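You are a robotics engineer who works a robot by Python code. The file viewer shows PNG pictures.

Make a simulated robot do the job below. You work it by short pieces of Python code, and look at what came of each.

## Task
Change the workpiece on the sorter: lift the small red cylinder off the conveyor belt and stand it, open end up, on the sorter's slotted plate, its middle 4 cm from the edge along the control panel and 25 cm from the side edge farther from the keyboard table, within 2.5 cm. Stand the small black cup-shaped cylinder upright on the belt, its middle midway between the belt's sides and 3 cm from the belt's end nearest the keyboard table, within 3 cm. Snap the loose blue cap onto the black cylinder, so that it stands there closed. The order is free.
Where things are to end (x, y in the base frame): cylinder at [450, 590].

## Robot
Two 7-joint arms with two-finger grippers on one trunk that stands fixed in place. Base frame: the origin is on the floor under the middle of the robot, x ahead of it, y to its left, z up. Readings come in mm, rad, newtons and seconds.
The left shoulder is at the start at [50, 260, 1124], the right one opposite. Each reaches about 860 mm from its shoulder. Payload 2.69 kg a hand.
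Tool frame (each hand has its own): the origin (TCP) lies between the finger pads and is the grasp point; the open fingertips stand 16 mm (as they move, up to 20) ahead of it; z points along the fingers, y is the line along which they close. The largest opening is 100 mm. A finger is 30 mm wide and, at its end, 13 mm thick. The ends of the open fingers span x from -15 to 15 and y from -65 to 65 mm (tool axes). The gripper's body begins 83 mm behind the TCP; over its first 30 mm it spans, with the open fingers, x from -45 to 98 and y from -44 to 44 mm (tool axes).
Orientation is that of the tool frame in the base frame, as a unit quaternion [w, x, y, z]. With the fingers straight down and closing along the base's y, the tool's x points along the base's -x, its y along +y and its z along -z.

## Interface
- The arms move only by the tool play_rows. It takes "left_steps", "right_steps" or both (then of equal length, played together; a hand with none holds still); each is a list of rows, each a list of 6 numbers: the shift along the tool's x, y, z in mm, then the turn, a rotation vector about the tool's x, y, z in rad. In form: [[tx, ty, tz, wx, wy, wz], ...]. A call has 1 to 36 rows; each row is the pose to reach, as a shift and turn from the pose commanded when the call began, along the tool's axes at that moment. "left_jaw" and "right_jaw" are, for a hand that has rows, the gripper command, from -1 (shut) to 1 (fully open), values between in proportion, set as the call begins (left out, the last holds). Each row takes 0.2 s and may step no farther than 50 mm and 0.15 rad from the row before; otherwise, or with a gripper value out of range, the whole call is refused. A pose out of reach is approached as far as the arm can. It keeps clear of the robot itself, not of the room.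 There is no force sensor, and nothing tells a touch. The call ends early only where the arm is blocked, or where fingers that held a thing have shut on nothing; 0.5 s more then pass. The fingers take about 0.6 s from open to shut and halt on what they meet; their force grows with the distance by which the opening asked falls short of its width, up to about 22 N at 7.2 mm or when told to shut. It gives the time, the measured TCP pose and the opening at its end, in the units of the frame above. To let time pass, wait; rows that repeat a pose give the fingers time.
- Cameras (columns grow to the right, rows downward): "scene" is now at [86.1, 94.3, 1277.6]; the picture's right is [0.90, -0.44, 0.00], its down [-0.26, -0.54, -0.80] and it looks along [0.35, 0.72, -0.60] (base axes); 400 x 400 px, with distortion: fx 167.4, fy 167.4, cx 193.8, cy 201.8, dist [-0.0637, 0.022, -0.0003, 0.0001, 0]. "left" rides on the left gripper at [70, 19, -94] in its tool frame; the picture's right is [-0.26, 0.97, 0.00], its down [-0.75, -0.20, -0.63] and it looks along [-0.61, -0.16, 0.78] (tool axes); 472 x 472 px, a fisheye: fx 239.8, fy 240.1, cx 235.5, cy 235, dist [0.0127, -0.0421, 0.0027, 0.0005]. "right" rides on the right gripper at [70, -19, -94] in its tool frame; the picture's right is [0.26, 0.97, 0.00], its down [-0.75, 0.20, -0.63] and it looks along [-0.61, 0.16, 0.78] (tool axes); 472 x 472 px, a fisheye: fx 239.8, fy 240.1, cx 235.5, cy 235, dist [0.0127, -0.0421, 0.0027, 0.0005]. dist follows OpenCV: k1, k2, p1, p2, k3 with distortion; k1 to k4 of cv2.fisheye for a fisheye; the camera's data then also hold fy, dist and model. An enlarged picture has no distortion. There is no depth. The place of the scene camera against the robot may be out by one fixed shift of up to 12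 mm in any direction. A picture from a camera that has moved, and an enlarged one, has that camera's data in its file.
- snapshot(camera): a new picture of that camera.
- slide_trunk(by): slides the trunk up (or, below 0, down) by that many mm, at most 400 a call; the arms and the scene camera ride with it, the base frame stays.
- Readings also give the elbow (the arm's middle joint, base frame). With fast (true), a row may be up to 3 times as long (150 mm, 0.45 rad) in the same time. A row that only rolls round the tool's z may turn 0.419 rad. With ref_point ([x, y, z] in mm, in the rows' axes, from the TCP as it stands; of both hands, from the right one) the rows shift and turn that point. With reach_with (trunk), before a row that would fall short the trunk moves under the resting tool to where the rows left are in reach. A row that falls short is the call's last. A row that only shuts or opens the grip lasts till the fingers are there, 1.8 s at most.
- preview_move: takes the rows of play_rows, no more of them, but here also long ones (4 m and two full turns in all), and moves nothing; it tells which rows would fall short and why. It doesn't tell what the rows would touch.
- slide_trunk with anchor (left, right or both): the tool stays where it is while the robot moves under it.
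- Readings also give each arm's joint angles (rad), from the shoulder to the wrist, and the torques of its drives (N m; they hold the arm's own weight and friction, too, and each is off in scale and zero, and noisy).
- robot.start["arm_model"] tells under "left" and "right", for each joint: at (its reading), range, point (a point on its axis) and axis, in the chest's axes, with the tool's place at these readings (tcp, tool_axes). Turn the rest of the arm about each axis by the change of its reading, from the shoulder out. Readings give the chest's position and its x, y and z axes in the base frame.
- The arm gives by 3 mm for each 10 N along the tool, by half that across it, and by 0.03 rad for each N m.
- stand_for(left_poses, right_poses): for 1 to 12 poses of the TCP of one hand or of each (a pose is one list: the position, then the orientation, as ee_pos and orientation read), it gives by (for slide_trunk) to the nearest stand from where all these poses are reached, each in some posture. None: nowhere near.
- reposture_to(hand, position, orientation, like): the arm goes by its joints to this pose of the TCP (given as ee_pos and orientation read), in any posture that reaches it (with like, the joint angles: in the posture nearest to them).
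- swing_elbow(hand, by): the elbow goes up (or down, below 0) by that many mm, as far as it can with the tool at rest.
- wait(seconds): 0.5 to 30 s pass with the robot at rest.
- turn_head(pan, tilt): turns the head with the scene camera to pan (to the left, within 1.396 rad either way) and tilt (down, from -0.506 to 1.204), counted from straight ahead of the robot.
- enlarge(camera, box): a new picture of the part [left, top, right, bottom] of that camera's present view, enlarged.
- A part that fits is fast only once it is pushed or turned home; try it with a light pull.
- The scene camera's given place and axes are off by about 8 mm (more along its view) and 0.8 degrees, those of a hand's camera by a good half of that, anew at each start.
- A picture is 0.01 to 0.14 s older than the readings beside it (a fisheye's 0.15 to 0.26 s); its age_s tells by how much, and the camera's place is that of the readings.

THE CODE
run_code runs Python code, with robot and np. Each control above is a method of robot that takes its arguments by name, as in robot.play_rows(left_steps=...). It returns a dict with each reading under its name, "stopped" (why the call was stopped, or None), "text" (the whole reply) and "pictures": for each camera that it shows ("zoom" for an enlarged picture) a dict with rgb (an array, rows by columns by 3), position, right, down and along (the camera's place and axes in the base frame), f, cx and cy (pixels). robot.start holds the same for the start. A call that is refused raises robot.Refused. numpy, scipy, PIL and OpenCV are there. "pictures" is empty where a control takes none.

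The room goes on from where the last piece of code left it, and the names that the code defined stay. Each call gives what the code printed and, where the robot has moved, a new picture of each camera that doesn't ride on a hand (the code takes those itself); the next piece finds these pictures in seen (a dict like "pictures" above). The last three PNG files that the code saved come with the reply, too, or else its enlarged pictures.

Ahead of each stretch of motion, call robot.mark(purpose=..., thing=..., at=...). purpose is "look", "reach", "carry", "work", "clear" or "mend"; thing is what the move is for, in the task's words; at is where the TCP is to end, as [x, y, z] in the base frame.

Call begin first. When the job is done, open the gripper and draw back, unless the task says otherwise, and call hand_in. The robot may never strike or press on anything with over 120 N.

Request:
begin()

```text
The code runs in /workdir/runs/start0.
t: 0.0
left_ee_pos: [360.1, 511.0, 1166.2]
left_orientation: [0.0, -0.001, 1.0, 0.0]
left_gripper_width: 100.1
left_joint angles: [0.099, 2.061, 0.209, 1.653, 2.1, -1.813, 0.178]
left_joint torques: [5.2, 9.71, 6.18, -3.23, -0.15, 0.16, 0.0]
left_elbow: [54.0, 547.1, 1284.0]
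right_ee_pos: [374.8, 39.0, 1172.5]
right_orientation: [0.0, 0.0, 1.0, 0.0]
right_gripper_width: 99.7
right_joint angles: [1.976, 0.051, -1.251, 1.468, -1.178, 1.923, -1.587]
right_joint torques: [14.34, 2.98, 6.61, -1.32, -0.04, 0.21, 0.02]
right_elbow: [350.4, -257.6, 1262.5]
trunk travel left (down, up): [-182.0, 141.0]
chest position: [-0.3, -0.5, 1124.1]
chest axes: [[1.0, 0.0, 0.0], [0.0, 1.0, 0.0], [0.0, 0.0, 1.0]]
head pan, tilt: [1.115, 0.644]
at 0 s; pictures: scene
```

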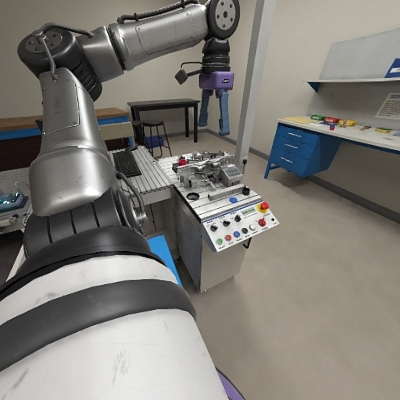

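```python
from PIL import Image
print(robot.start.keys())
print(robot.start['text'])
print(robot.start['arm_model'])
r=robot.enlarge(camera='scene',box=[160,130,290,260])
z0=r['pictures']['zoom']
print({k:v for k,v in z0.items() if k!='rgb'}, z0['rgb'].shape)
Image.fromarray(z0['rgb']).save('z0.png')
l0=robot.snapshot(camera='left')['pictures']['left']
r0=robot.snapshot(camera='right')['pictures']['right']
print({k:v for k,v in l0.items() if k!='rgb'})
Image.fromarray(l0['rgb']).resize((944,944),Image.LANCZOS).save('l0.png')
Image.fromarray(r0['rgb']).resize((944,944),Image.LANCZOS).save('r0.png')
```

```text
dict_keys(['stopped', 'text', 't', 'left_ee_pos', 'left_orientation', 'left_gripper_width', 'left_joint angles', 'left_joint torques', 'left_elbow', 'right_ee_pos', 'right_orientation', 'right_gripper_width', 'right_joint angles', 'right_joint torques', 'right_elbow', 'trunk travel left (down, up)', 'chest position', 'chest axes', 'head pan, tilt', 'pictures', 'arm_model'])
t: 0.0
left_ee_pos: [360.1, 511.0, 1166.2]
left_orientation: [0.0, -0.001, 1.0, 0.0]
left_gripper_width: 100.1
left_joint angles: [0.099, 2.061, 0.209, 1.653, 2.1, -1.813, 0.178]
left_joint torques: [5.2, 9.71, 6.18, -3.23, -0.15, 0.16, 0.0]
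left_elbow: [54.0, 547.1, 1284.0]
right_ee_pos: [374.8, 39.0, 1172.5]
right_orientation: [0.0, 0.0, 1.0, 0.0]
right_gripper_width: 99.7
right_joint angles: [1.976, 0.051, -1.251, 1.468, -1.178, 1.923, -1.587]
right_joint torques: [14.34, 2.98, 6.61, -1.32, -0.04, 0.21, 0.02]
right_elbow: [350.4, -257.6, 1262.5]
trunk travel left (down, up): [-182.0, 141.0]
chest position: [-0.3, -0.5, 1124.1]
chest axes: [[1.0, 0.0, 0.0], [0.0, 1.0, 0.0], [0.0, 0.0, 1.0]]
head pan, tilt: [1.115, 0.644]
{'left': {'at': [0.09913, 2.06158, 0.21014, 1.653, 2.10033, -1.81252, 0.1782], 'range': [[-1.15192, 2.96706], [-0.40143, 2.56563], [-2.56563, 2.56563], [0.03491, 2.51327], [-2.86234, 2.86234], [-2.00713, 2.00713], [-3.00197, 3.00197]], 'point': [[50.0, 191.4, 0.0], [50.0, 260.0, 0.0], [45.4, 347.3, 46.4], [53.7, 549.1, 160.4], [152.2, 549.1, 194.8], [360.2, 512.0, 247.1], [360.2, 512.0, 192.1]], 'axis': [[0.0, -1.0, 0.0], [0.9951, 0.0, 0.0989], [0.0466, -0.882, -0.469], [0.2929, 0.4609, -0.8377], [-0.9556, 0.1704, -0.2403], [-0.1755, -0.9845, 0.0], [-0.0009, 0.0002, 1.0]], 'slides': [False, False, False, False, False, False, False], 'tcp': [360.3, 511.9, 42.1], 'tool_axes': [[-1.0, -0.0017, -0.0009], [-0.0017, 1.0, -0.0002], [0.0009, -0.0002, -1.0]]}, 'right': {'at': [1.97501, 0.04992, -1.25158, 1.46852, -1.17757, 1.92388, -1.58616], 'range': [[-1.15192, 2.96706], [-0.40143, 2.56563], [-2.56563, 2.56563], [0.03491, 2.51327], [-2.86234, 2.86234], [-2.00713, 2.00713], [-3.00197, 3.00197]], 'point': [[50.0, -191.4, 0.0], [50.0, -260.0, 0.0], [140.9, -264.9, 38.9], [351.4, -257.5, 135.7], [371.3, -164.4, 178.3], [374.5, 39.8, 253.5], [374.5, 39.8, 198.5]], 'axis': [[0.0, -1.0, 0.0], [0.3932, 0.0, -0.9194], [0.9183, -0.0499, 0.3927], [-0.3878, -0.3134, 0.8669], [0.0144, 0.9383, 0.3456], [-0.9999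, 0.0152, 0.0002], [-0.0002, -0.0001, -1.0]], 'slides': [False, False, False, False, False, False, False], 'tcp': [374.4, 39.8, 48.5], 'tool_axes': [[-1.0, -0.0002, 0.0002], [-0.0002, 1.0, -0.0001], [-0.0002, -0.0001, -1.0]]}}
{'position': array([  86.1,   94.3, 1277.6]), 'right': array([ 0.8982, -0.4395,  0.    ]), 'down': array([-0.2637, -0.5389, -0.8001]), 'along': array([ 0.3516,  0.7187, -0.5999]), 'f': 501.3, 'cx': 103.1, 'cy': 221.0, 'age_s': 0.049} (400, 400, 3)
{'position': array([ 291.6,  530.2, 1260.9]), 'right': array([0.2561, 0.9667, 0.001 ]), 'down': array([ 0.7502, -0.1994,  0.6304]), 'along': array([ 0.6096, -0.1607, -0.7763]), 'f': 239.8, 'cx': 235.5, 'cy': 235.0, 'fy': 240.1, 'dist': array([ 0.0127, -0.0421,  0.0027,  0.0005]), 'model': 'fisheye', 'age_s': 0.185}
at 0 s; pictures: z0.png, l0.png, r0.png
```

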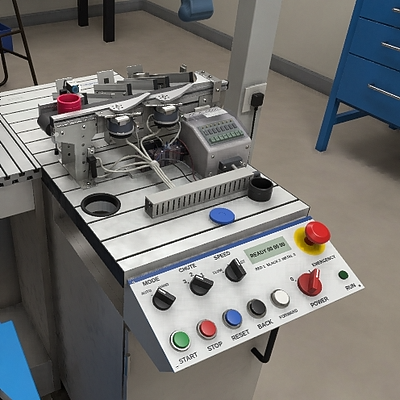

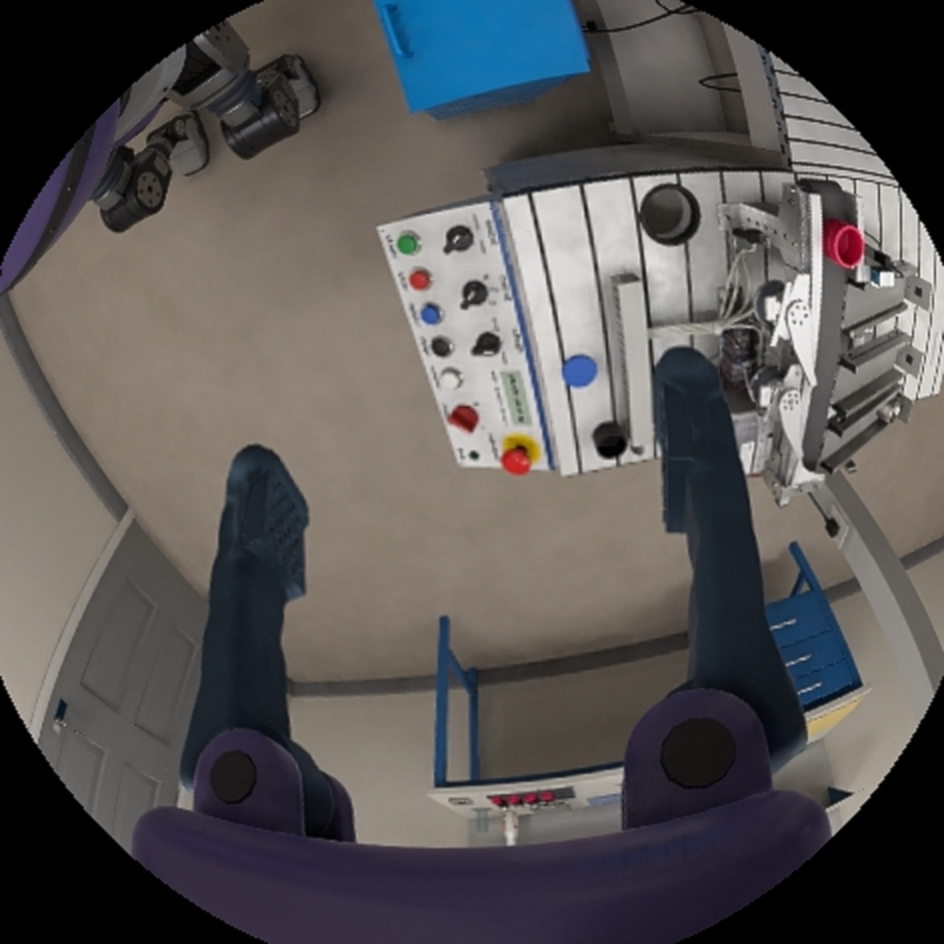

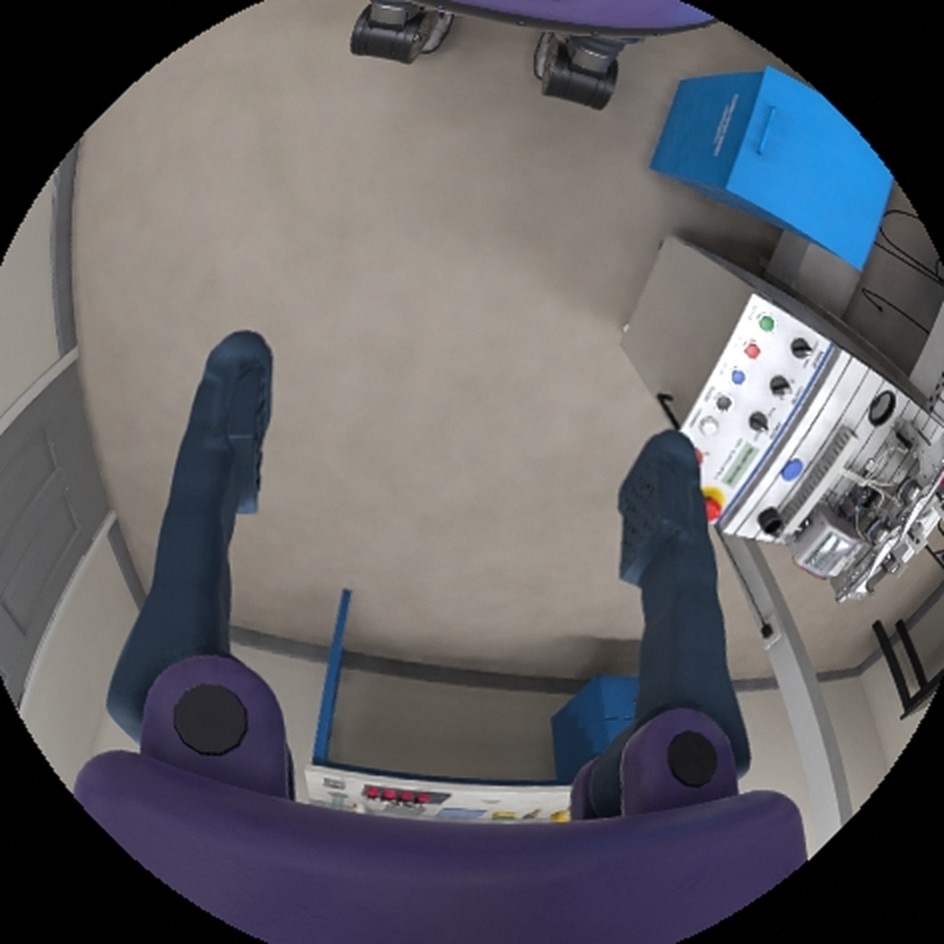

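```python
import cv2
from scipy.spatial.transform import Rotation as Rot
def zoom(cam,box,name=None,scale=2):
    p=robot.enlarge(camera=cam,box=[int(b) for b in box])['pictures']['zoom']
    if name:
        im=Image.fromarray(p['rgb']); im.resize((im.width*scale,im.height*scale),Image.LANCZOS).save(name)
    return p
def ray(p,u,v):
    if 'dist' in p:
        K=np.array([[p['f'],0,p['cx']],[0,p.get('fy',p['f']),p['cy']],[0,0,1.]])
        pt=np.array([[[u,v]]],float)
        if p.get('model')=='fisheye':
            x,y=cv2.fisheye.undistortPoints(pt,K,np.array(p['dist'],float))[0,0]
        else:
            x,y=cv2.undistortPoints(pt,K,np.array(p['dist'],float))[0,0]
    else:
        x=(u-p['cx'])/p['f'];y=(v-p['cy'])/p.get('fy',p['f'])
    d=x*np.array(p['right'])+y*np.array(p['down'])+np.array(p['along'])
    return np.array(p['position'],float),d/np.linalg.norm(d)
def proj(p,P):
    P=np.atleast_2d(np.array(P,float))-p['position']
    c=np.stack([P@p['right'],P@p['down'],P@p['along']],1)
    K=np.array([[p['f'],0,p['cx']],[0,p.get('fy',p['f']),p['cy']],[0,0,1.]])
    if 'dist' in p:
        if p.get('model')=='fisheye':
            return cv2.fisheye.projectPoints(c[None],np.zeros(3),np.zeros(3),K,np.array(p['dist'],float))[0][0]
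        return cv2.projectPoints(c,np.zeros(3),np.zeros(3),K,np.array(p['dist'],float))[0][:,0]
    return np.stack([c[:,0]/c[:,2]*K[0,0]+K[0,2],c[:,1]/c[:,2]*K[1,1]+K[1,2]],1)
def tri(*rays):
    A=np.zeros((3,3));b=np.zeros(3)
    for o,d in rays:
        M=np.eye(3)-np.outer(d,d);A+=M;b+=M@o
    P=np.linalg.solve(A,b)
    return P.round(1),[round(float(np.linalg.norm(np.cross(P-o,d))),1) for o,d in rays]
def onz(r,z):
    o,d=r;return (o+d*(z-o[2])/d[2]).round(1)
zs1=zoom('scene',[195,170,261,236],'a.png')
zs2=zoom('scene',[165,140,231,206],'b.png')
zl1=zoom('left',[235,70,355,250],'c.png')
for p in (zs1,zs2,zl1): print({k:v for k,v in p.items() if k!='rgb'},p['rgb'].shape)
```

```text
{'position': array([  86.1,   94.3, 1277.6]), 'right': array([ 0.8982, -0.4395,  0.    ]), 'down': array([-0.2637, -0.5389, -0.8001]), 'along': array([ 0.3516,  0.7187, -0.5999]), 'f': 1001.9, 'cx': -7.4, 'cy': 192.6, 'age_s': 0.049} (400, 400, 3)
{'position': array([  86.1,   94.3, 1277.6]), 'right': array([ 0.8982, -0.4395,  0.    ]), 'down': array([-0.2637, -0.5389, -0.8001]), 'along': array([ 0.3516,  0.7187, -0.5999]), 'f': 1003.2, 'cx': 174.5, 'cy': 374.5, 'age_s': 0.049} (400, 400, 3)
{'position': array([ 291.6,  530.2, 1260.9]), 'right': array([0.2561, 0.9667, 0.001 ]), 'down': array([ 0.7502, -0.1994,  0.6304]), 'along': array([ 0.6096, -0.1607, -0.7763]), 'f': 468.5, 'cx': 76.8, 'cy': 439.9, 'age_s': 0.185} (472, 472, 3)
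at 0 s; pictures: a.png, b.png, c.png
```

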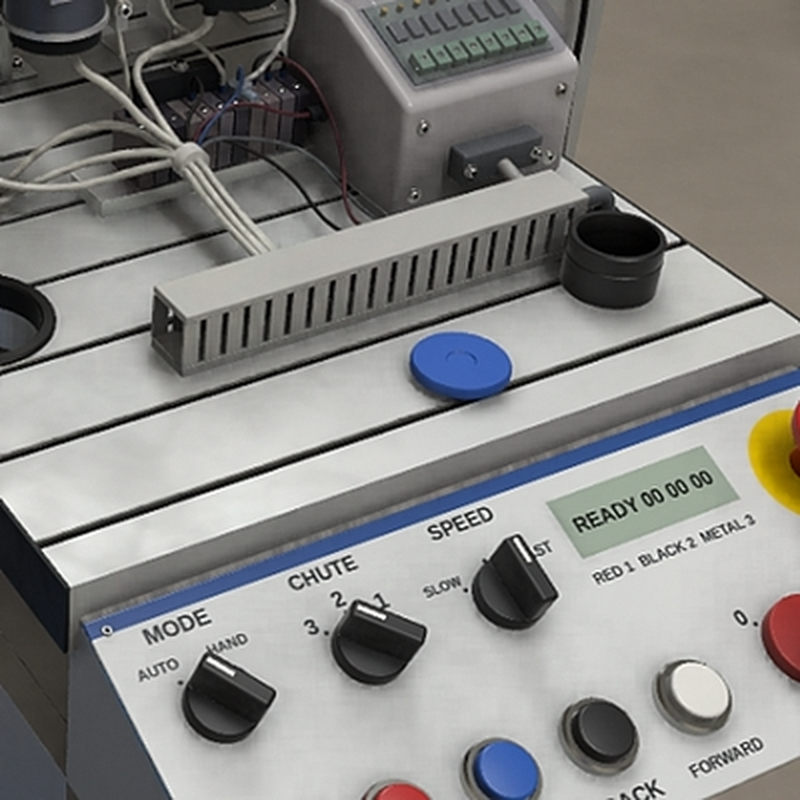

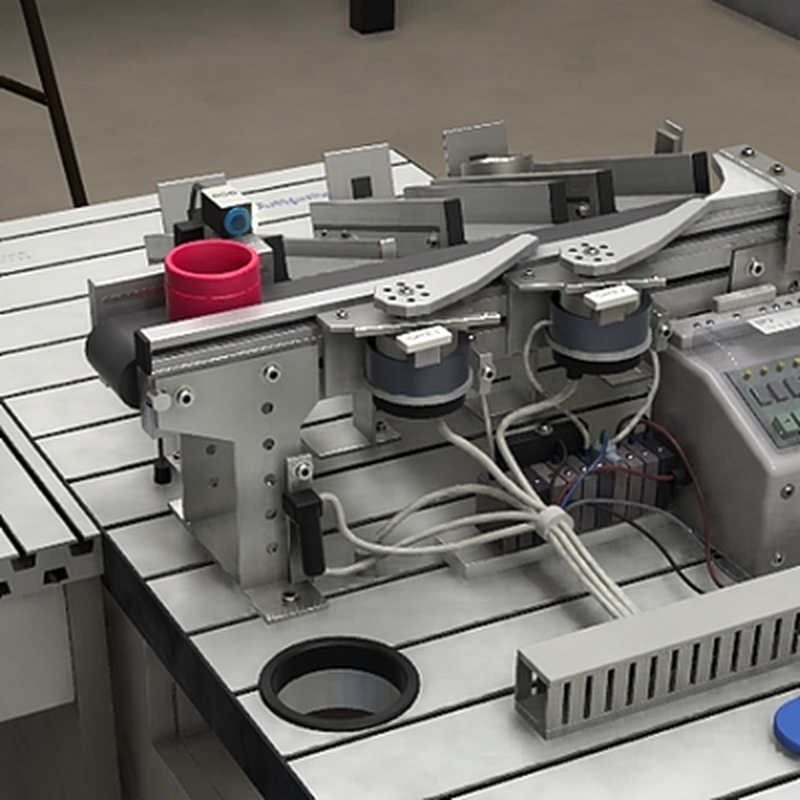

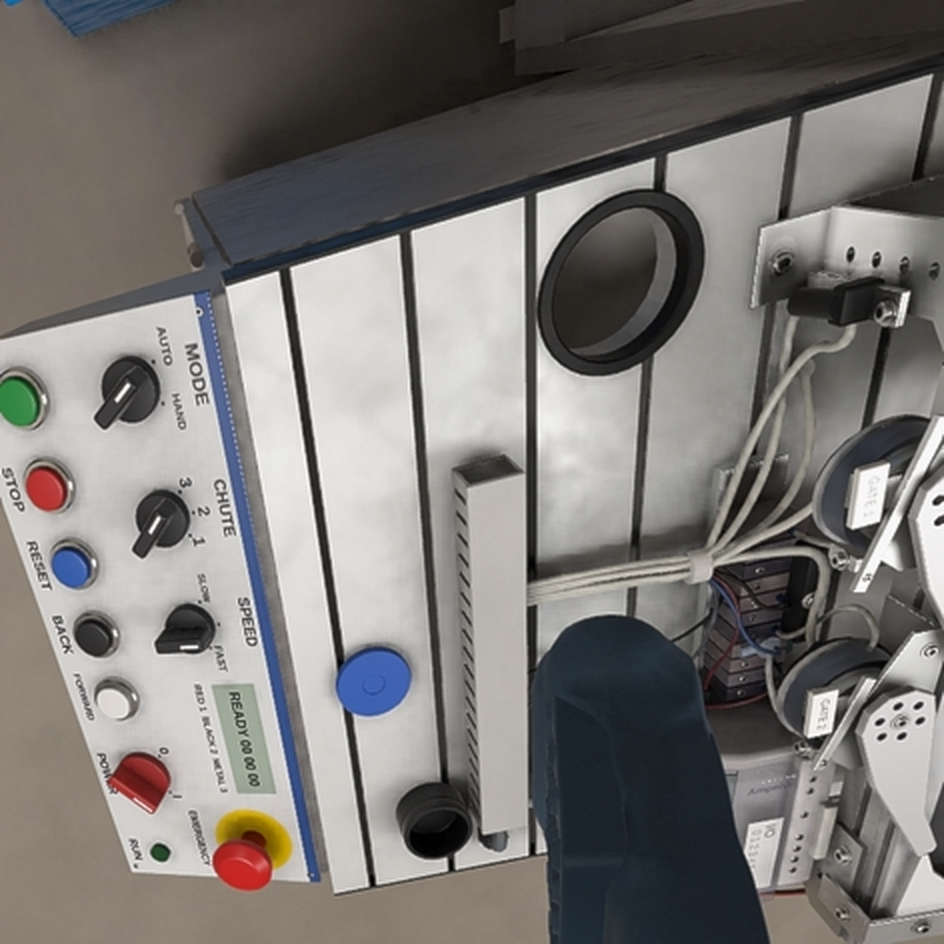

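```python
zl2=zoom('left',[265,165,335,245],'a.png')
zl3=zoom('left',[385,80,455,160],'b.png')
zr1=zoom('right',[350,160,472,300],'c.png')
for p in (zl2,zl3,zr1): print({k:v for k,v in p.items() if k!='rgb'},p['rgb'].shape)
```

```text
{'position': array([ 291.6,  530.2, 1260.9]), 'right': array([0.2561, 0.9667, 0.001 ]), 'down': array([ 0.7502, -0.1994,  0.6304]), 'along': array([ 0.6096, -0.1607, -0.7763]), 'f': 1298.2, 'cx': -139.8, 'cy': 414.5, 'age_s': 0.185} (472, 472, 3)
{'position': array([ 291.6,  530.2, 1260.9]), 'right': array([0.2561, 0.9667, 0.001 ]), 'down': array([ 0.7502, -0.1994,  0.6304]), 'along': array([ 0.6096, -0.1607, -0.7763]), 'f': 267.0, 'cx': -100.9, 'cy': 572.5, 'age_s': 0.185} (472, 472, 3)
{'position': array([ 304.3,   20.2, 1267.7]), 'right': array([-2.587e-01,  9.659e-01, -7.000e-04]), 'down': array([0.7513, 0.2015, 0.6284]), 'along': array([ 0.6072,  0.1621, -0.7779]), 'f': 380.9, 'cx': -197.2, 'cy': 252.0, 'age_s': 0.209} (472, 472, 3)
at 0 s; pictures: a.png, b.png, c.png
```

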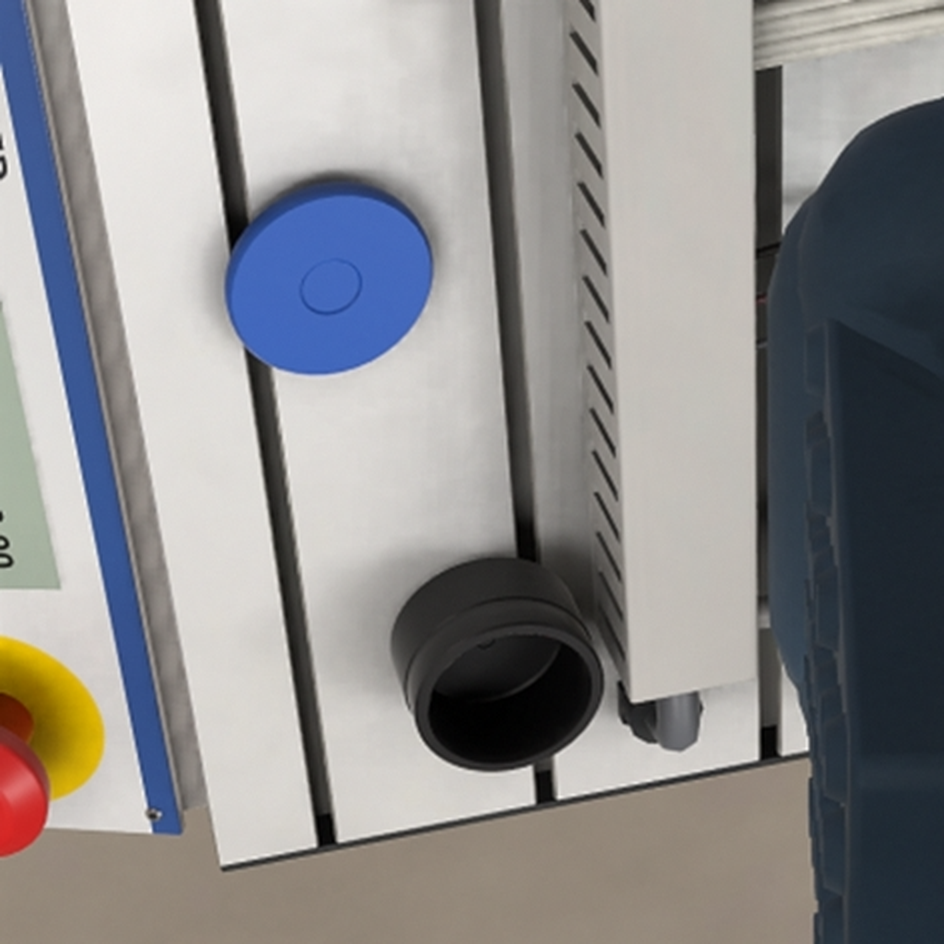

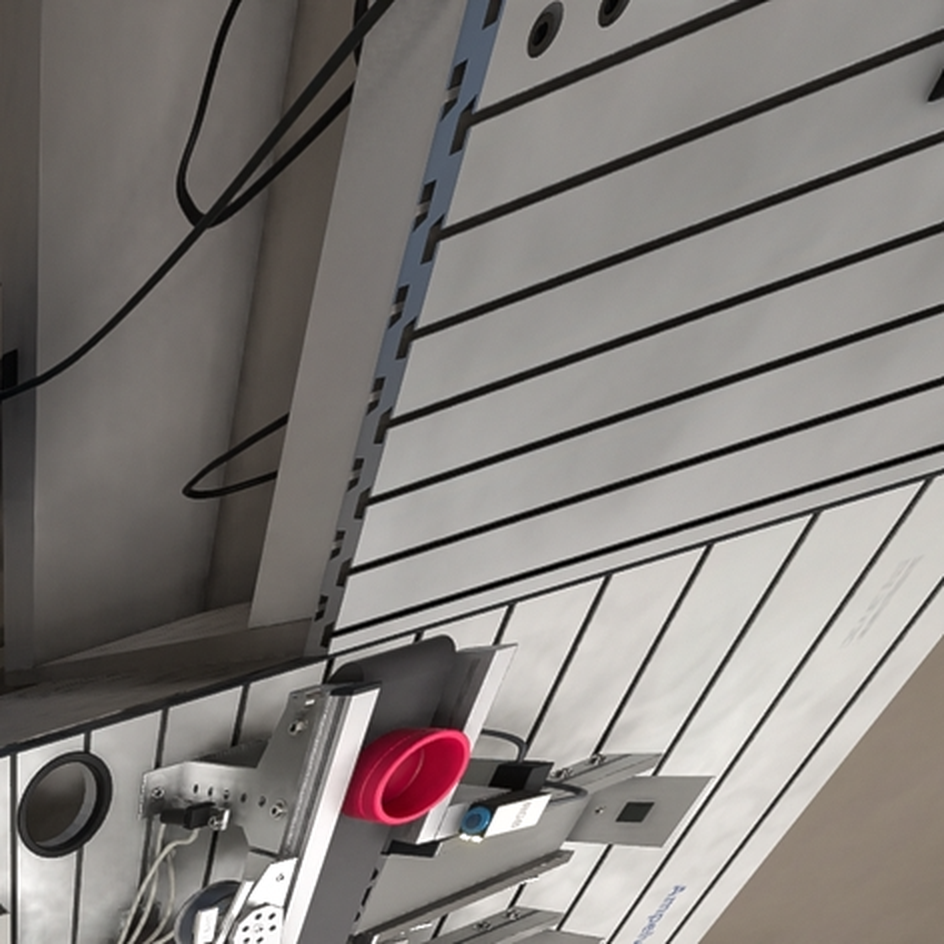

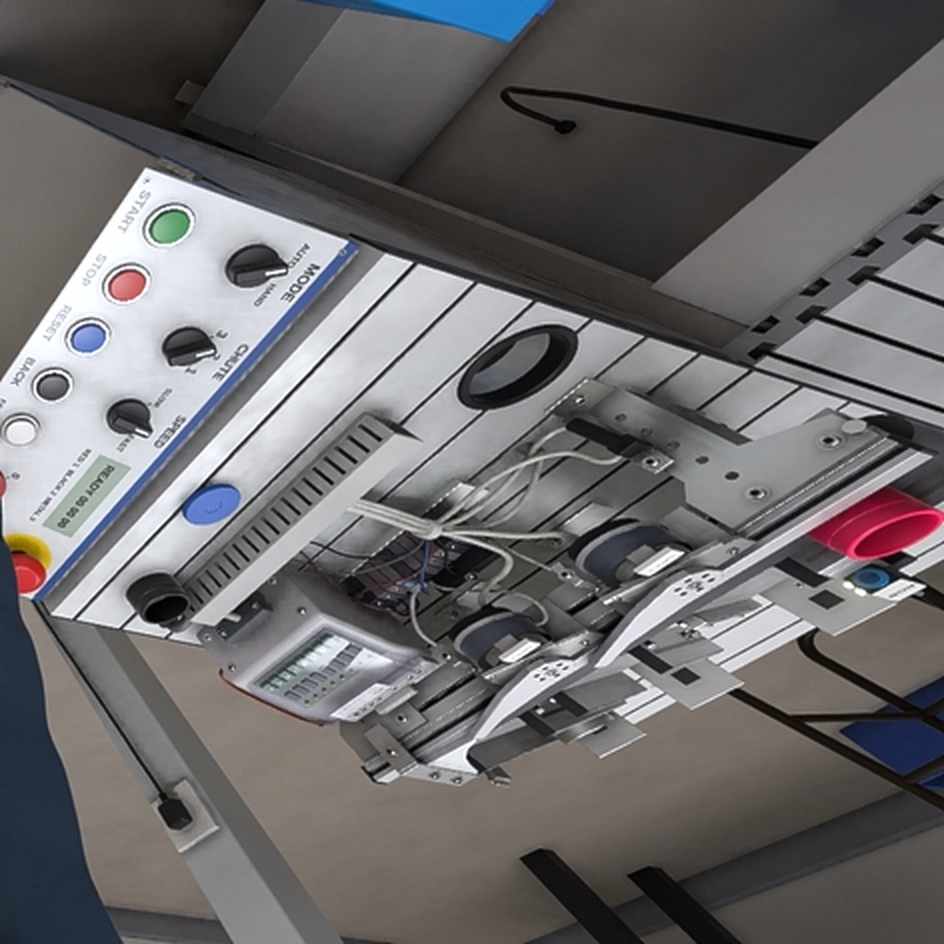

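```python
def R2(p,u,v,s=2): return ray(p,(u+.5)/s-.5,(v+.5)/s-.5)
print('cap',tri(R2(zs1,461,361),R2(zl2,331,286),R2(zr1,212,506)), tri(R2(zl2,331,286),R2(zr1,212,506)))
print('black top',tri(R2(zs1,620,234),R2(zl2,509,696),R2(zr1,165,606)),tri(R2(zl2,509,696),R2(zr1,165,606)))
print('red top',tri(R2(zs2,211,260),R2(zl3,421,775),R2(zr1,895,532)),tri(R2(zl3,421,775),R2(zr1,895,532)))
print('corner near',tri(R2(zs1,72,587),R2(zl1,226,285),R2(zr1,384,252)))
print('corner far',tri(R2(zl2,222,868),R2(zr1,48,615),ray(z0,311,208)))
print('hole',tri(R2(zs2,339,682),R2(zl1,621,282),R2(zr1,517,366)))
print('duct top corner',tri(R2(zs1,184,312),R2(zl1,469,483),R2(zr1,395,432)))
print('duct top corner far',tri(R2(zs1,588,197),R2(zl2,632,701),R2(zr1,192,621)))
print('rail end',tri(R2(zs2,148,342),R2(zl3,352,694),R2(zr1,917,449)))
print('gate1',tri(R2(zs2,405,292),R2(zl3,257,922),R2(zr1,697,583)))
print('sensor',tri(R2(zs2,237,220),R2(zl3,473,821),R2(zr1,870,578)))
print('start',tri(ray(z0,181,340),R2(zl1,19,400),R2(zr1,170,226)))
```

```text
cap (array([547.1, 587.3, 801. ]), [8.0, 4.5, 5.5]) (array([550.9, 585.2, 797.1]), [2.3, 2.3])
black top (array([641.2, 609.9, 820.2]), [8.1, 3.8, 7.0]) (array([646. , 608.7, 814.3]), [3.1, 3.1])
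red top (array([392.2, 835.4, 930.1]), [9.1, 6.4, 4.1]) (array([395.3, 832.5, 927.9]), [2.6, 2.6])
corner near (array([349.1, 548.6, 791. ]), [7.1, 4.1, 4.1])
corner far (array([696.3, 545.9, 794.2]), [3.0, 5.4, 6.7])
hole (array([390.4, 711.4, 791.3]), [8.0, 4.8, 4.7])
duct top corner (array([446.6, 637.2, 822.6]), [9.0, 4.3, 6.1])
duct top corner far (array([643.6, 633.6, 826.7]), [7.7, 4.1, 5.4])
rail end (array([349.5, 800.6, 916.1]), [9.6, 6.7, 3.9])
gate1 (array([452.8, 774.1, 928.6]), [9.1, 4.9, 4.9])
sensor (array([422.7, 874.4, 928. ]), [10.5, 7.5, 4.2])
start (array([376.8, 439.8, 746.8]), [6.0, 3.4, 3.6])
at 0 s; pictures: none, as the robot has not moved
```

```python
zf=zoom('scene',[185,75,251,141],'a.png')
zf2=zoom('left',[90,210,190,310],'b.png')
def Rtool(lean_deg,yaw_deg=0):
    # closing along base x (turned by yaw), fingers pointing down and toward +y by lean
    R0=np.array([[0,-1,0],[-1,0,0],[0,0,-1.]]).T
    return Rot.from_euler('z',yaw_deg,degrees=True)*Rot.from_euler('x',lean_deg,degrees=True)*Rot.from_matrix(R0)
def wxyz(R):
    q=R.as_quat();return [float(q[3]),float(q[0]),float(q[1]),float(q[2])]
def fromq(q): return Rot.from_quat([q[1],q[2],q[3],q[0]])
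print(Rtool(20).as_matrix().round(2))
for name,P in dict(red=[394,830,922],put=[450,590,810],cap=[550,587,808],black=[644,610,808],belt=[368,830,922]).items():
    for lean in (0,10,20,25,30,35,40):
        r=robot.stand_for(left_poses=[P+wxyz(Rtool(lean))])
        print(name,lean,r['text'].replace('\n',' | ')[:200])
```

```text
[[ 0.   -1.    0.  ]
 [-0.94  0.    0.34]
 [-0.34  0.   -0.94]]
red 0 by: None
red 10 by: None
red 20 by: 0.0
red 25 by: 0.0
red 30 by: 0.0
red 35 by: 0.0
red 40 by: 0.0
put 0 by: -100.0
put 10 by: 0.0
put 20 by: 0.0
put 25 by: 0.0
put 30 by: 0.0
put 35 by: 0.0
put 40 by: 0.0
cap 0 by: -100.0
cap 10 by: -100.0
cap 20 by: -100.0
cap 25 by: -100.0
cap 30 by: -100.0
cap 35 by: -100.0
cap 40 by: -100.0
black 0 by: None
black 10 by: None
black 20 by: None
black 25 by: None
black 30 by: None
black 35 by: None
black 40 by: None
belt 0 by: None
belt 10 by: None
belt 20 by: 0.0
belt 25 by: 0.0
belt 30 by: 0.0
belt 35 by: 0.0
belt 40 by: 0.0
at 0 s; pictures: scene, a.png, b.png
```

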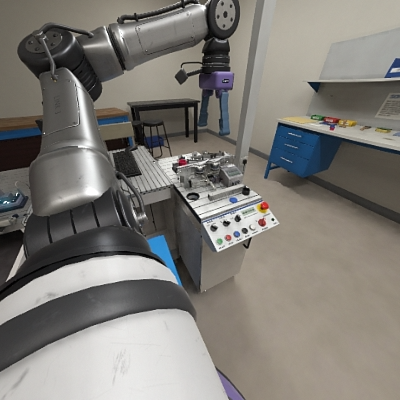

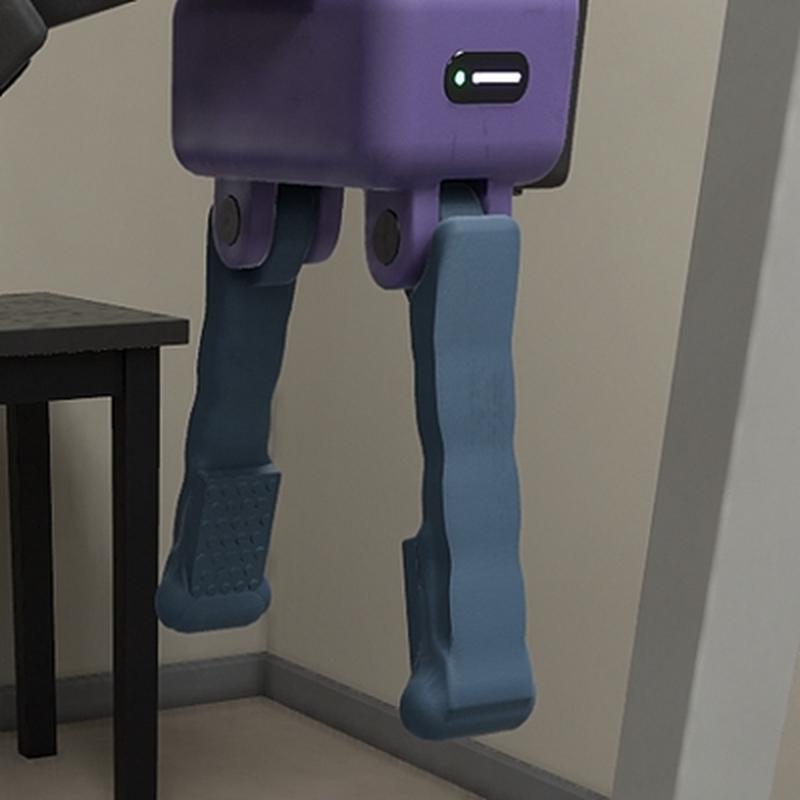

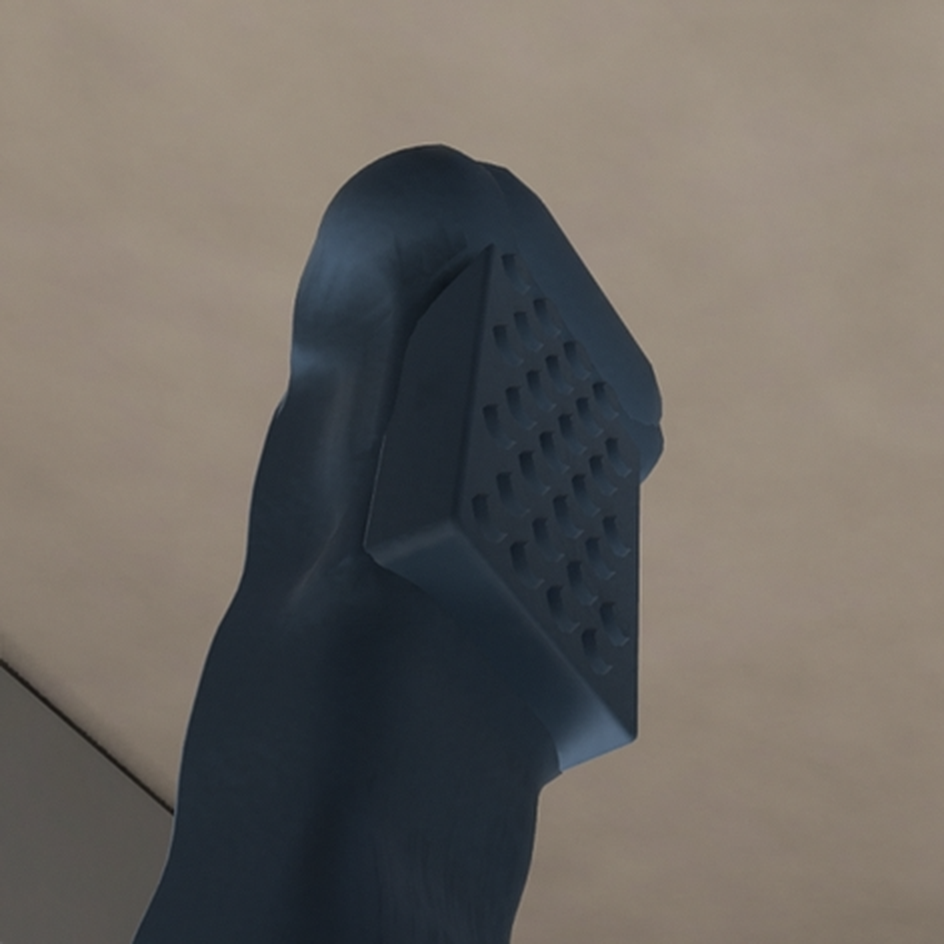

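```python
am=robot.start['arm_model']['left']
def fk(q,chest=(0,0,1124.1)):
    T=np.eye(4);pts=[]
    for i in range(7):
        a=np.array(am['axis'][i]);a/=np.linalg.norm(a);p=np.array(am['point'][i])
        pts.append((T@np.r_[p,1])[:3]+chest)
        Rm=Rot.from_rotvec(a*(q[i]-am['at'][i])).as_matrix()
        M=np.eye(4);M[:3,:3]=Rm;M[:3,3]=p-Rm@p
        T=T@M
    return (T@np.r_[am['tcp'],1])[:3]+chest, T[:3,:3]@np.array(am['tool_axes']).T, np.array(pts)
for e in (0.035,0.1,0.2,0.3,0.4,0.5,0.6,0.7,0.8,0.9):
    q=list(am['at']);q[3]=e
    _,_,pts=fk(q);print(e,np.linalg.norm(pts[5]-pts[1]).round(1))
P=[644,610,808]
for yaw in (0,-5,-10,-15,-20,-30):
    out=[]
    for lean in (20,25,30,35,40,45,50,55):
        Rr=Rtool(lean,yaw);w=np.array(P)-205*Rr.as_matrix()[:,2]
        r=robot.stand_for(left_poses=[P+wxyz(Rr)])
        out.append((lean,int(np.linalg.norm(w[:2]-[50,260])),r['by']))
    print(yaw,out)
P0=np.array(robot.start['left_ee_pos']);R0=fromq(robot.start['left_orientation'])
def rel(Pa,Ra,Pb,Rb):
    return [float(x) for x in np.r_[Ra.inv().apply(np.array(Pb,float)-Pa),(Ra.inv()*Rb).as_rotvec()]]
for lean in (5,8,10,12,15,20):
    r=robot.preview_move(left_steps=[rel(P0,R0,[394,800,1000],Rtool(lean)),rel(P0,R0,[394,830,922],Rtool(lean))])
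    print(lean,r['text'])
```

```text
0.035 650.7
0.1 651.3
0.2 650.8
0.3 648.8
0.4 645.1
0.5 639.8
0.6 632.9
0.7 624.4
0.8 614.4
0.9 602.8
0 [(20, 656, None), (25, 649, None), (30, 643, None), (35, 637, None), (40, 632, None), (45, 628, None), (50, 624, None), (55, 621, None)]
-5 [(20, 651, None), (25, 643, None), (30, 635, None), (35, 628, None), (40, 622, None), (45, 616, None), (50, 611, -100.0), (55, 607, -100.0)]
-10 [(20, 646, None), (25, 636, None), (30, 627, None), (35, 619, None), (40, 612, -100.0), (45, 605, -100.0), (50, 599, -100.0), (55, 594, -100.0)]
-15 [(20, 641, None), (25, 630, None), (30, 620, None), (35, 611, -100.0), (40, 602, -100.0), (45, 594, -100.0), (50, 587, -100.0), (55, 581, -100.0)]
-20 [(20, 636, None), (25, 625, None), (30, 613, -100.0), (35, 603, -100.0), (40, 593, -100.0), (45, 584, -100.0), (50, 576, -100.0), (55, 569, -100.0)]
-30 [(20, 629, None), (25, 615, -100.0), (30, 602, -100.0), (35, 589, -100.0), (40, 578, -100.0), (45, 567, -100.0), (50, 558, -100.0), (55, 549, -100.0)]
5 left hand would fall short: row 2 (row 2: joint 1 at its end (1 is at the shoulder); short by 11.0 mm and 0.0 rad; another posture of the arm reaches the last pose; with reach_with the robot looks for a place from which the rows are in reach)
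8 every row is in reach
10 every row is in reach
12 every row is in reach
15 every row is in reach
20 every row is in reach
at 0 s; pictures: scene
```

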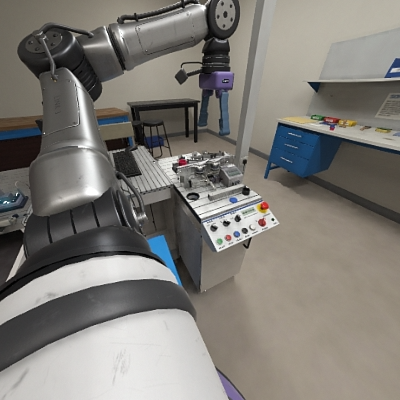

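```python
from PIL import ImageDraw
def ortho(ps,z,x0,x1,y0,y1,s=4,name=None,grid=10,marks=()):
    if isinstance(ps,dict): ps=[ps]
    xs=x0+(np.arange(int((x1-x0)*s))+.5)/s; ys=y1-(np.arange(int((y1-y0)*s))+.5)/s
    X,Y=np.meshgrid(xs,ys);P=np.stack([X.ravel(),Y.ravel(),np.full(X.size,z)],1)
    out=np.zeros(X.shape+(3,),np.uint8)
    for p in ps:
        uv=proj(p,P).reshape(X.shape+(2,)).astype(np.float32)
        im=cv2.remap(p['rgb'],uv[...,0],uv[...,1],cv2.INTER_CUBIC)
        h,w=p['rgb'].shape[:2]
        m=(uv[...,0]>1)&(uv[...,0]<w-2)&(uv[...,1]>1)&(uv[...,1]<h-2)
        out[m]=im[m]
    if name:
        im=Image.fromarray(out);d=ImageDraw.Draw(im,'RGBA')
        for x in range(int(np.ceil(x0/grid)*grid),int(x1)+1,grid):
            d.line([((x-x0)*s,0),((x-x0)*s,im.height)],fill=(0,255,0,60));d.text(((x-x0)*s+2,2),str(x),fill=(255,128,0,255))
        for y in range(int(np.ceil(y0/grid)*grid),int(y1)+1,grid):
            d.line([(0,(y1-y)*s),(im.width,(y1-y)*s)],fill=(0,255,0,60));d.text((2,(y1-y)*s+2),str(y),fill=(255,128,0,255))
        for (x,y,r) in marks:
            d.ellipse([(x-r-x0)*s,(y1-y-r)*s,(x+r-x0)*s,(y1-y+r)*s],outline=(255,255,0,255))
        im.save(name)
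    return out
ortho([l0,zl1,zl2],790,330,720,500,760,s=3,name='a.png',grid=20)
zl4=zoom('left',[400,88,440,138])
ortho([l0,zl3,zl4],916,310,470,770,900,s=6,name='b.png')
ortho([zs2],916,310,470,770,900,s=6,name='c.png');
```

```text
at 0 s; pictures: a.png, b.png, c.png
```

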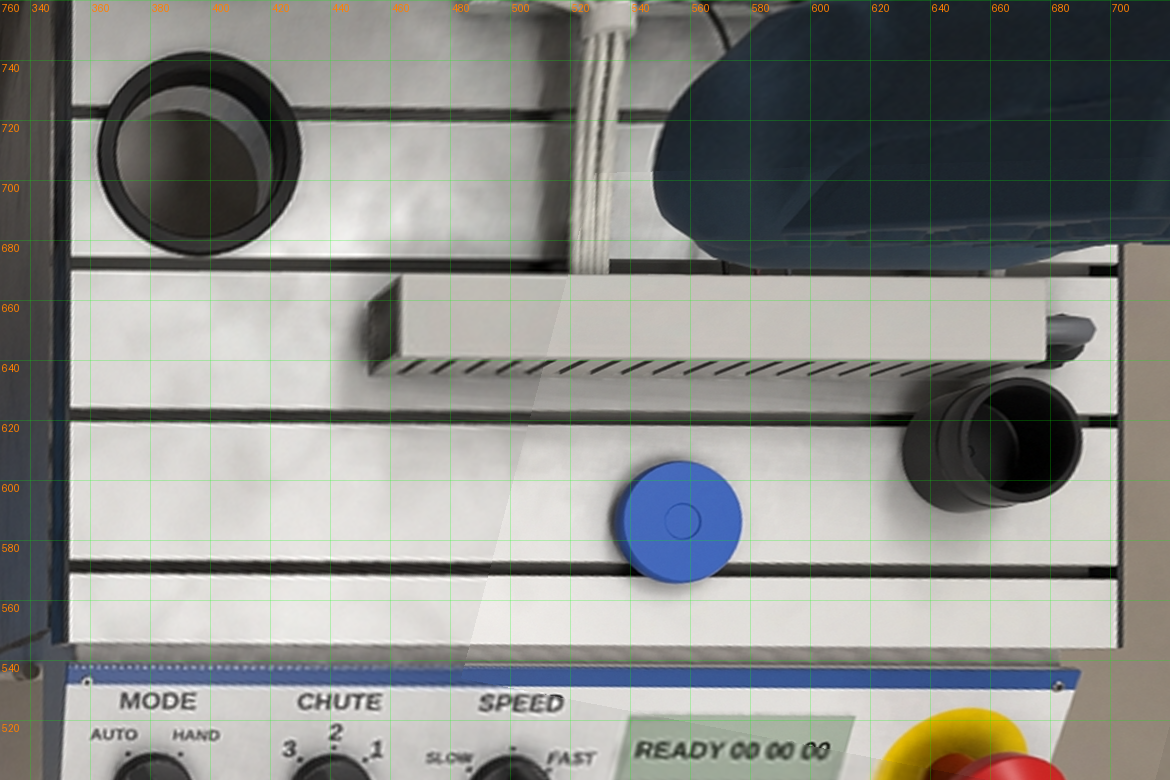

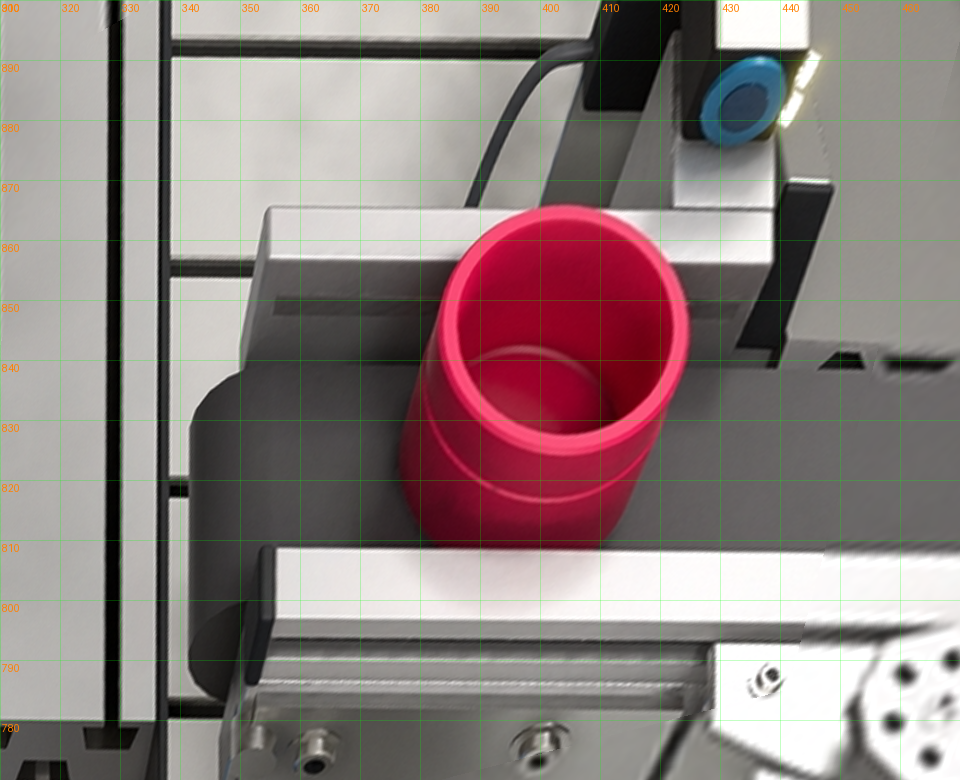

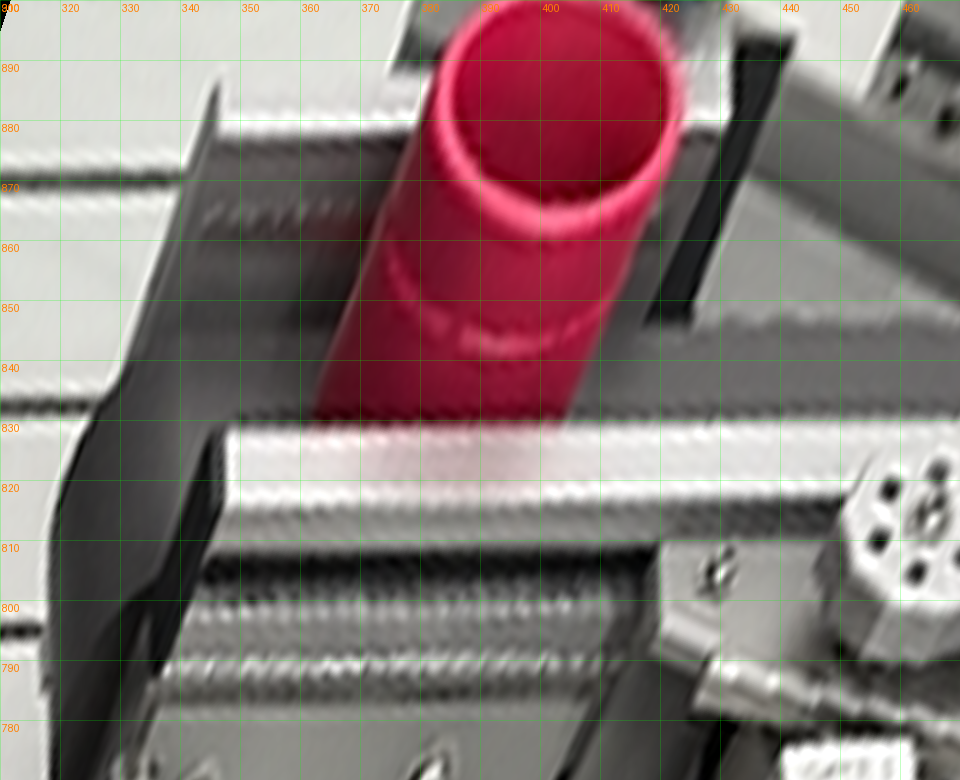

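```python
def seq(dz):
    o=np.array([0,0,dz])
    L=[([398,805,1010],Rtool(13)),([398,832,930],Rtool(13)),([398,820,1000],Rtool(13)),([450,600,900],Rtool(13)),([450,590,815],Rtool(13)),([450,585,880],Rtool(13)),
       ([640,590,870],Rtool(30,-10)),([649,610,815],Rtool(30,-10)),([640,600,880],Rtool(30,-10)),([450,700,1010],Rtool(30,-5)),([372,832,990],Rtool(30,0)),([372,832,930],Rtool(30,0)),([372,800,1010],Rtool(30,0)),
       ([552,587,880],Rtool(5,-10)),([552,587,810],Rtool(5,-10)),([540,587,900],Rtool(5,-10)),([420,730,1000],Rtool(5,-10)),([372,832,980],Rtool(5,-10)),([372,832,945],Rtool(5,-10))]
    return [rel(P0,R0,np.array(p)+o,r) for p,r in L]
for dz in (0,40,70,100):
    try: print(dz,robot.preview_move(left_steps=seq(dz))['text'])
    except robot.Refused as e: print(e)
```

```text
0 left hand would fall short: row 7, 8, 9, 15 (row 7: joint 1, 2 at its end (1 is at the shoulder); short by 42.0 mm and 0.07 rad; another posture of the arm reaches the last pose; with reach_with the robot looks for a place from which the rows are in reach)
40 left hand would fall short: row 7, 8, 9 (row 7: joint 1, 2 at its end (1 is at the shoulder); short by 20.0 mm and 0.035 rad; another posture of the arm reaches the last pose; with reach_with the robot looks for a place from which the rows are in reach)
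70 left hand would fall short: row 7, 8, 9 (row 7: joint 1, 2 at its end (1 is at the shoulder); short by 8.0 mm and 0.017 rad; another posture of the arm reaches the last pose; with reach_with the robot looks for a place from which the rows are in reach)
100 left hand would fall short: row 8, 9, 18 (row 8: joint 1, 2 at its end (1 is at the shoulder); short by 55.0 mm and 0.0 rad; another posture of the arm reaches the last pose; with reach_with the robot looks for a place from which the rows are in reach)
at 0 s; pictures: scene
```

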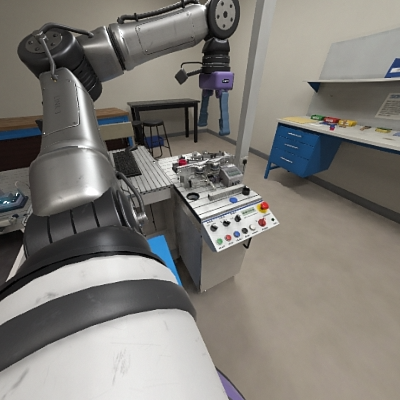

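```python
from scipy.optimize import least_squares
lo,hi=np.array(am['range']).T
def ik(P,Rr,q0,zc=1124.1,w=0.5):
    Rm=Rr.as_matrix()
    def f(q):
        p,Rq,_=fk(q,(0,0,zc))
        return np.r_[p-P,300*Rot.from_matrix(Rq@Rm.T).as_rotvec(),w*(q-q0)]
    s=least_squares(f,np.clip(q0,lo+1e-3,hi-1e-3),bounds=(lo,hi),max_nfev=60)
    return s.x,np.linalg.norm(s.fun[:6])
np.set_printoptions(suppress=True,precision=2,linewidth=150)
rng=np.random.default_rng(0)
for name,P,Rr,zc in (('above red',[398,780,1050],Rtool(13),1124),('black',[649,610,815],Rtool(30,-10),1050)):
    print(name)
    sol=[]
    for k in range(30):
        q,e=ik(np.array(P),Rr,rng.uniform(lo,hi),zc)
        if e<1: sol.append(q)
    sol.sort(key=lambda q:(q[1]>1.57,q[5]>0,q[2]))
    for q in sol: print(q,fk(q,(0,0,zc))[2][3].round())
```

```text
above red
[ 2.46  1.3  -2.39  0.91  1.5  -1.63  1.08] [ 126.  574. 1194.]
[ 2.33  1.33 -2.18  0.91  1.42 -1.68  1.08] [ 127.  576. 1182.]
[ 1.23  1.24 -0.46  0.91  0.73 -1.96  0.92] [ 166.  569. 1102.]
[ 1.61  0.52  1.12  0.91 -1.36 -1.7   0.16] [ 326.  440. 1142.]
[ 1.63  0.51  1.15  0.91 -1.4  -1.68  0.16] [ 327.  438. 1148.]
[ 1.68  0.5   1.23  0.91 -1.5  -1.63  0.15] [ 329.  434. 1161.]
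[ 2.05  0.47  1.76  0.91 -2.21 -1.31  0.25] [ 305.  427. 1252.]
[ 2.53  0.73  2.53  0.91  2.86 -1.15  0.74] [ 200.  489. 1310.]
[ 2.55  0.75  2.57  0.91  2.8  -1.16  0.77] [ 194.  493. 1309.]
[ 2.55  0.75  2.57  0.91  2.8  -1.16  0.77] [ 194.  493. 1309.]
[ 1.25  1.25 -0.5   0.91 -2.39  1.95 -2.21] [ 164.  570. 1105.]
[ 1.16  1.16 -0.21  0.91 -2.62  2.01 -2.3 ] [ 183.  561. 1087.]
[ 1.84  0.46  1.46  0.91  1.33  1.48 -2.97] [ 325.  425. 1203.]
[ 2.34  0.58  2.2   0.91  0.26  1.15 -2.64] [ 249.  455. 1302.]
[ 2.49  0.69  2.45  0.91 -0.15  1.14 -2.46] [ 211.  480. 1311.]
[-0.8   2.56 -0.96  0.91 -2.86 -1.15  0.49] [ 251.  454. 1301.]
[-0.59  1.88  0.57  0.91  1.6  -1.59  1.08] [ 125.  571. 1206.]
[-1.15  1.79  1.47  0.91  1.24 -1.76  1.05] [ 133.  578. 1159.]
[-0.59  2.39 -0.58  0.91 -0.33  1.16 -2.38] [ 195.  493. 1309.]
[-0.49  2.26 -0.34  0.91 -0.7   1.23 -2.23] [ 163.  520. 1294.]
[-0.44  2.06  0.03  0.91 -1.14  1.39 -2.11] [ 135.  551. 1257.]
[-0.62  1.86  0.64  0.91 -1.58  1.61 -2.06] [ 125.  573. 1201.]
black
[ 1.67  0.63 -2.27  0.57  1.63 -1.18  1.41] [ 326.  442. 1064.]
[ 1.64  0.64 -2.17  0.57  1.55 -1.2   1.41] [ 324.  445. 1059.]
[ 1.59  0.67 -1.97  0.57  1.38 -1.25  1.4 ] [ 321.  450. 1047.]
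[ 1.54  0.68 -1.81  0.57  1.25 -1.29  1.39] [ 319.  452. 1038.]
[ 1.47  0.69 -1.56  0.57  1.06 -1.34  1.37] [ 317.  453. 1023.]
[ 1.46  0.69 -1.53  0.57  1.04 -1.35  1.36] [ 317.  453. 1021.]
[ 1.28  0.63 -0.9   0.57  0.54 -1.46  1.25] [318. 443. 984.]
[ 1.18  0.5  -0.29  0.57 -0.   -1.5   1.1 ] [327. 414. 956.]
[ 1.17  0.44 -0.06  0.57 -0.22 -1.5   1.03] [333. 399. 950.]
[ 1.17  0.39  0.1   0.57 -0.38 -1.48  0.98] [337. 388. 949.]
[ 1.17  0.37  0.16  0.57 -0.44 -1.47  0.97] [339. 384. 948.]
[ 1.17  0.37  0.16  0.57 -0.44 -1.47  0.97] [339. 384. 949.]
[ 1.41  0.13  1.35  0.57 -1.65 -1.17  0.79] [ 371.  322. 1001.]
[ 1.7   0.22  2.41  0.57 -2.86 -0.93  1.01] [ 368.  345. 1076.]
[ 1.59  0.67 -1.98  0.57 -1.75  1.25 -1.74] [ 321.  450. 1048.]
[ 1.2   0.28  0.5   0.57  2.36  1.41 -2.26] [350. 360. 953.]
[ 1.21  0.27  0.52  0.57  2.34  1.41 -2.27] [351. 359. 954.]
[ 1.24  0.23  0.7   0.57  2.16  1.37 -2.3 ] [356. 347. 961.]
[ 1.54  0.13  1.79  0.57  1.03  1.05 -2.31] [ 375.  321. 1035.]
[ 1.7   0.22  2.4   0.57  0.29  0.93 -2.13] [ 369.  345. 1076.]
at 0 s; pictures: none, as the robot has not moved
```

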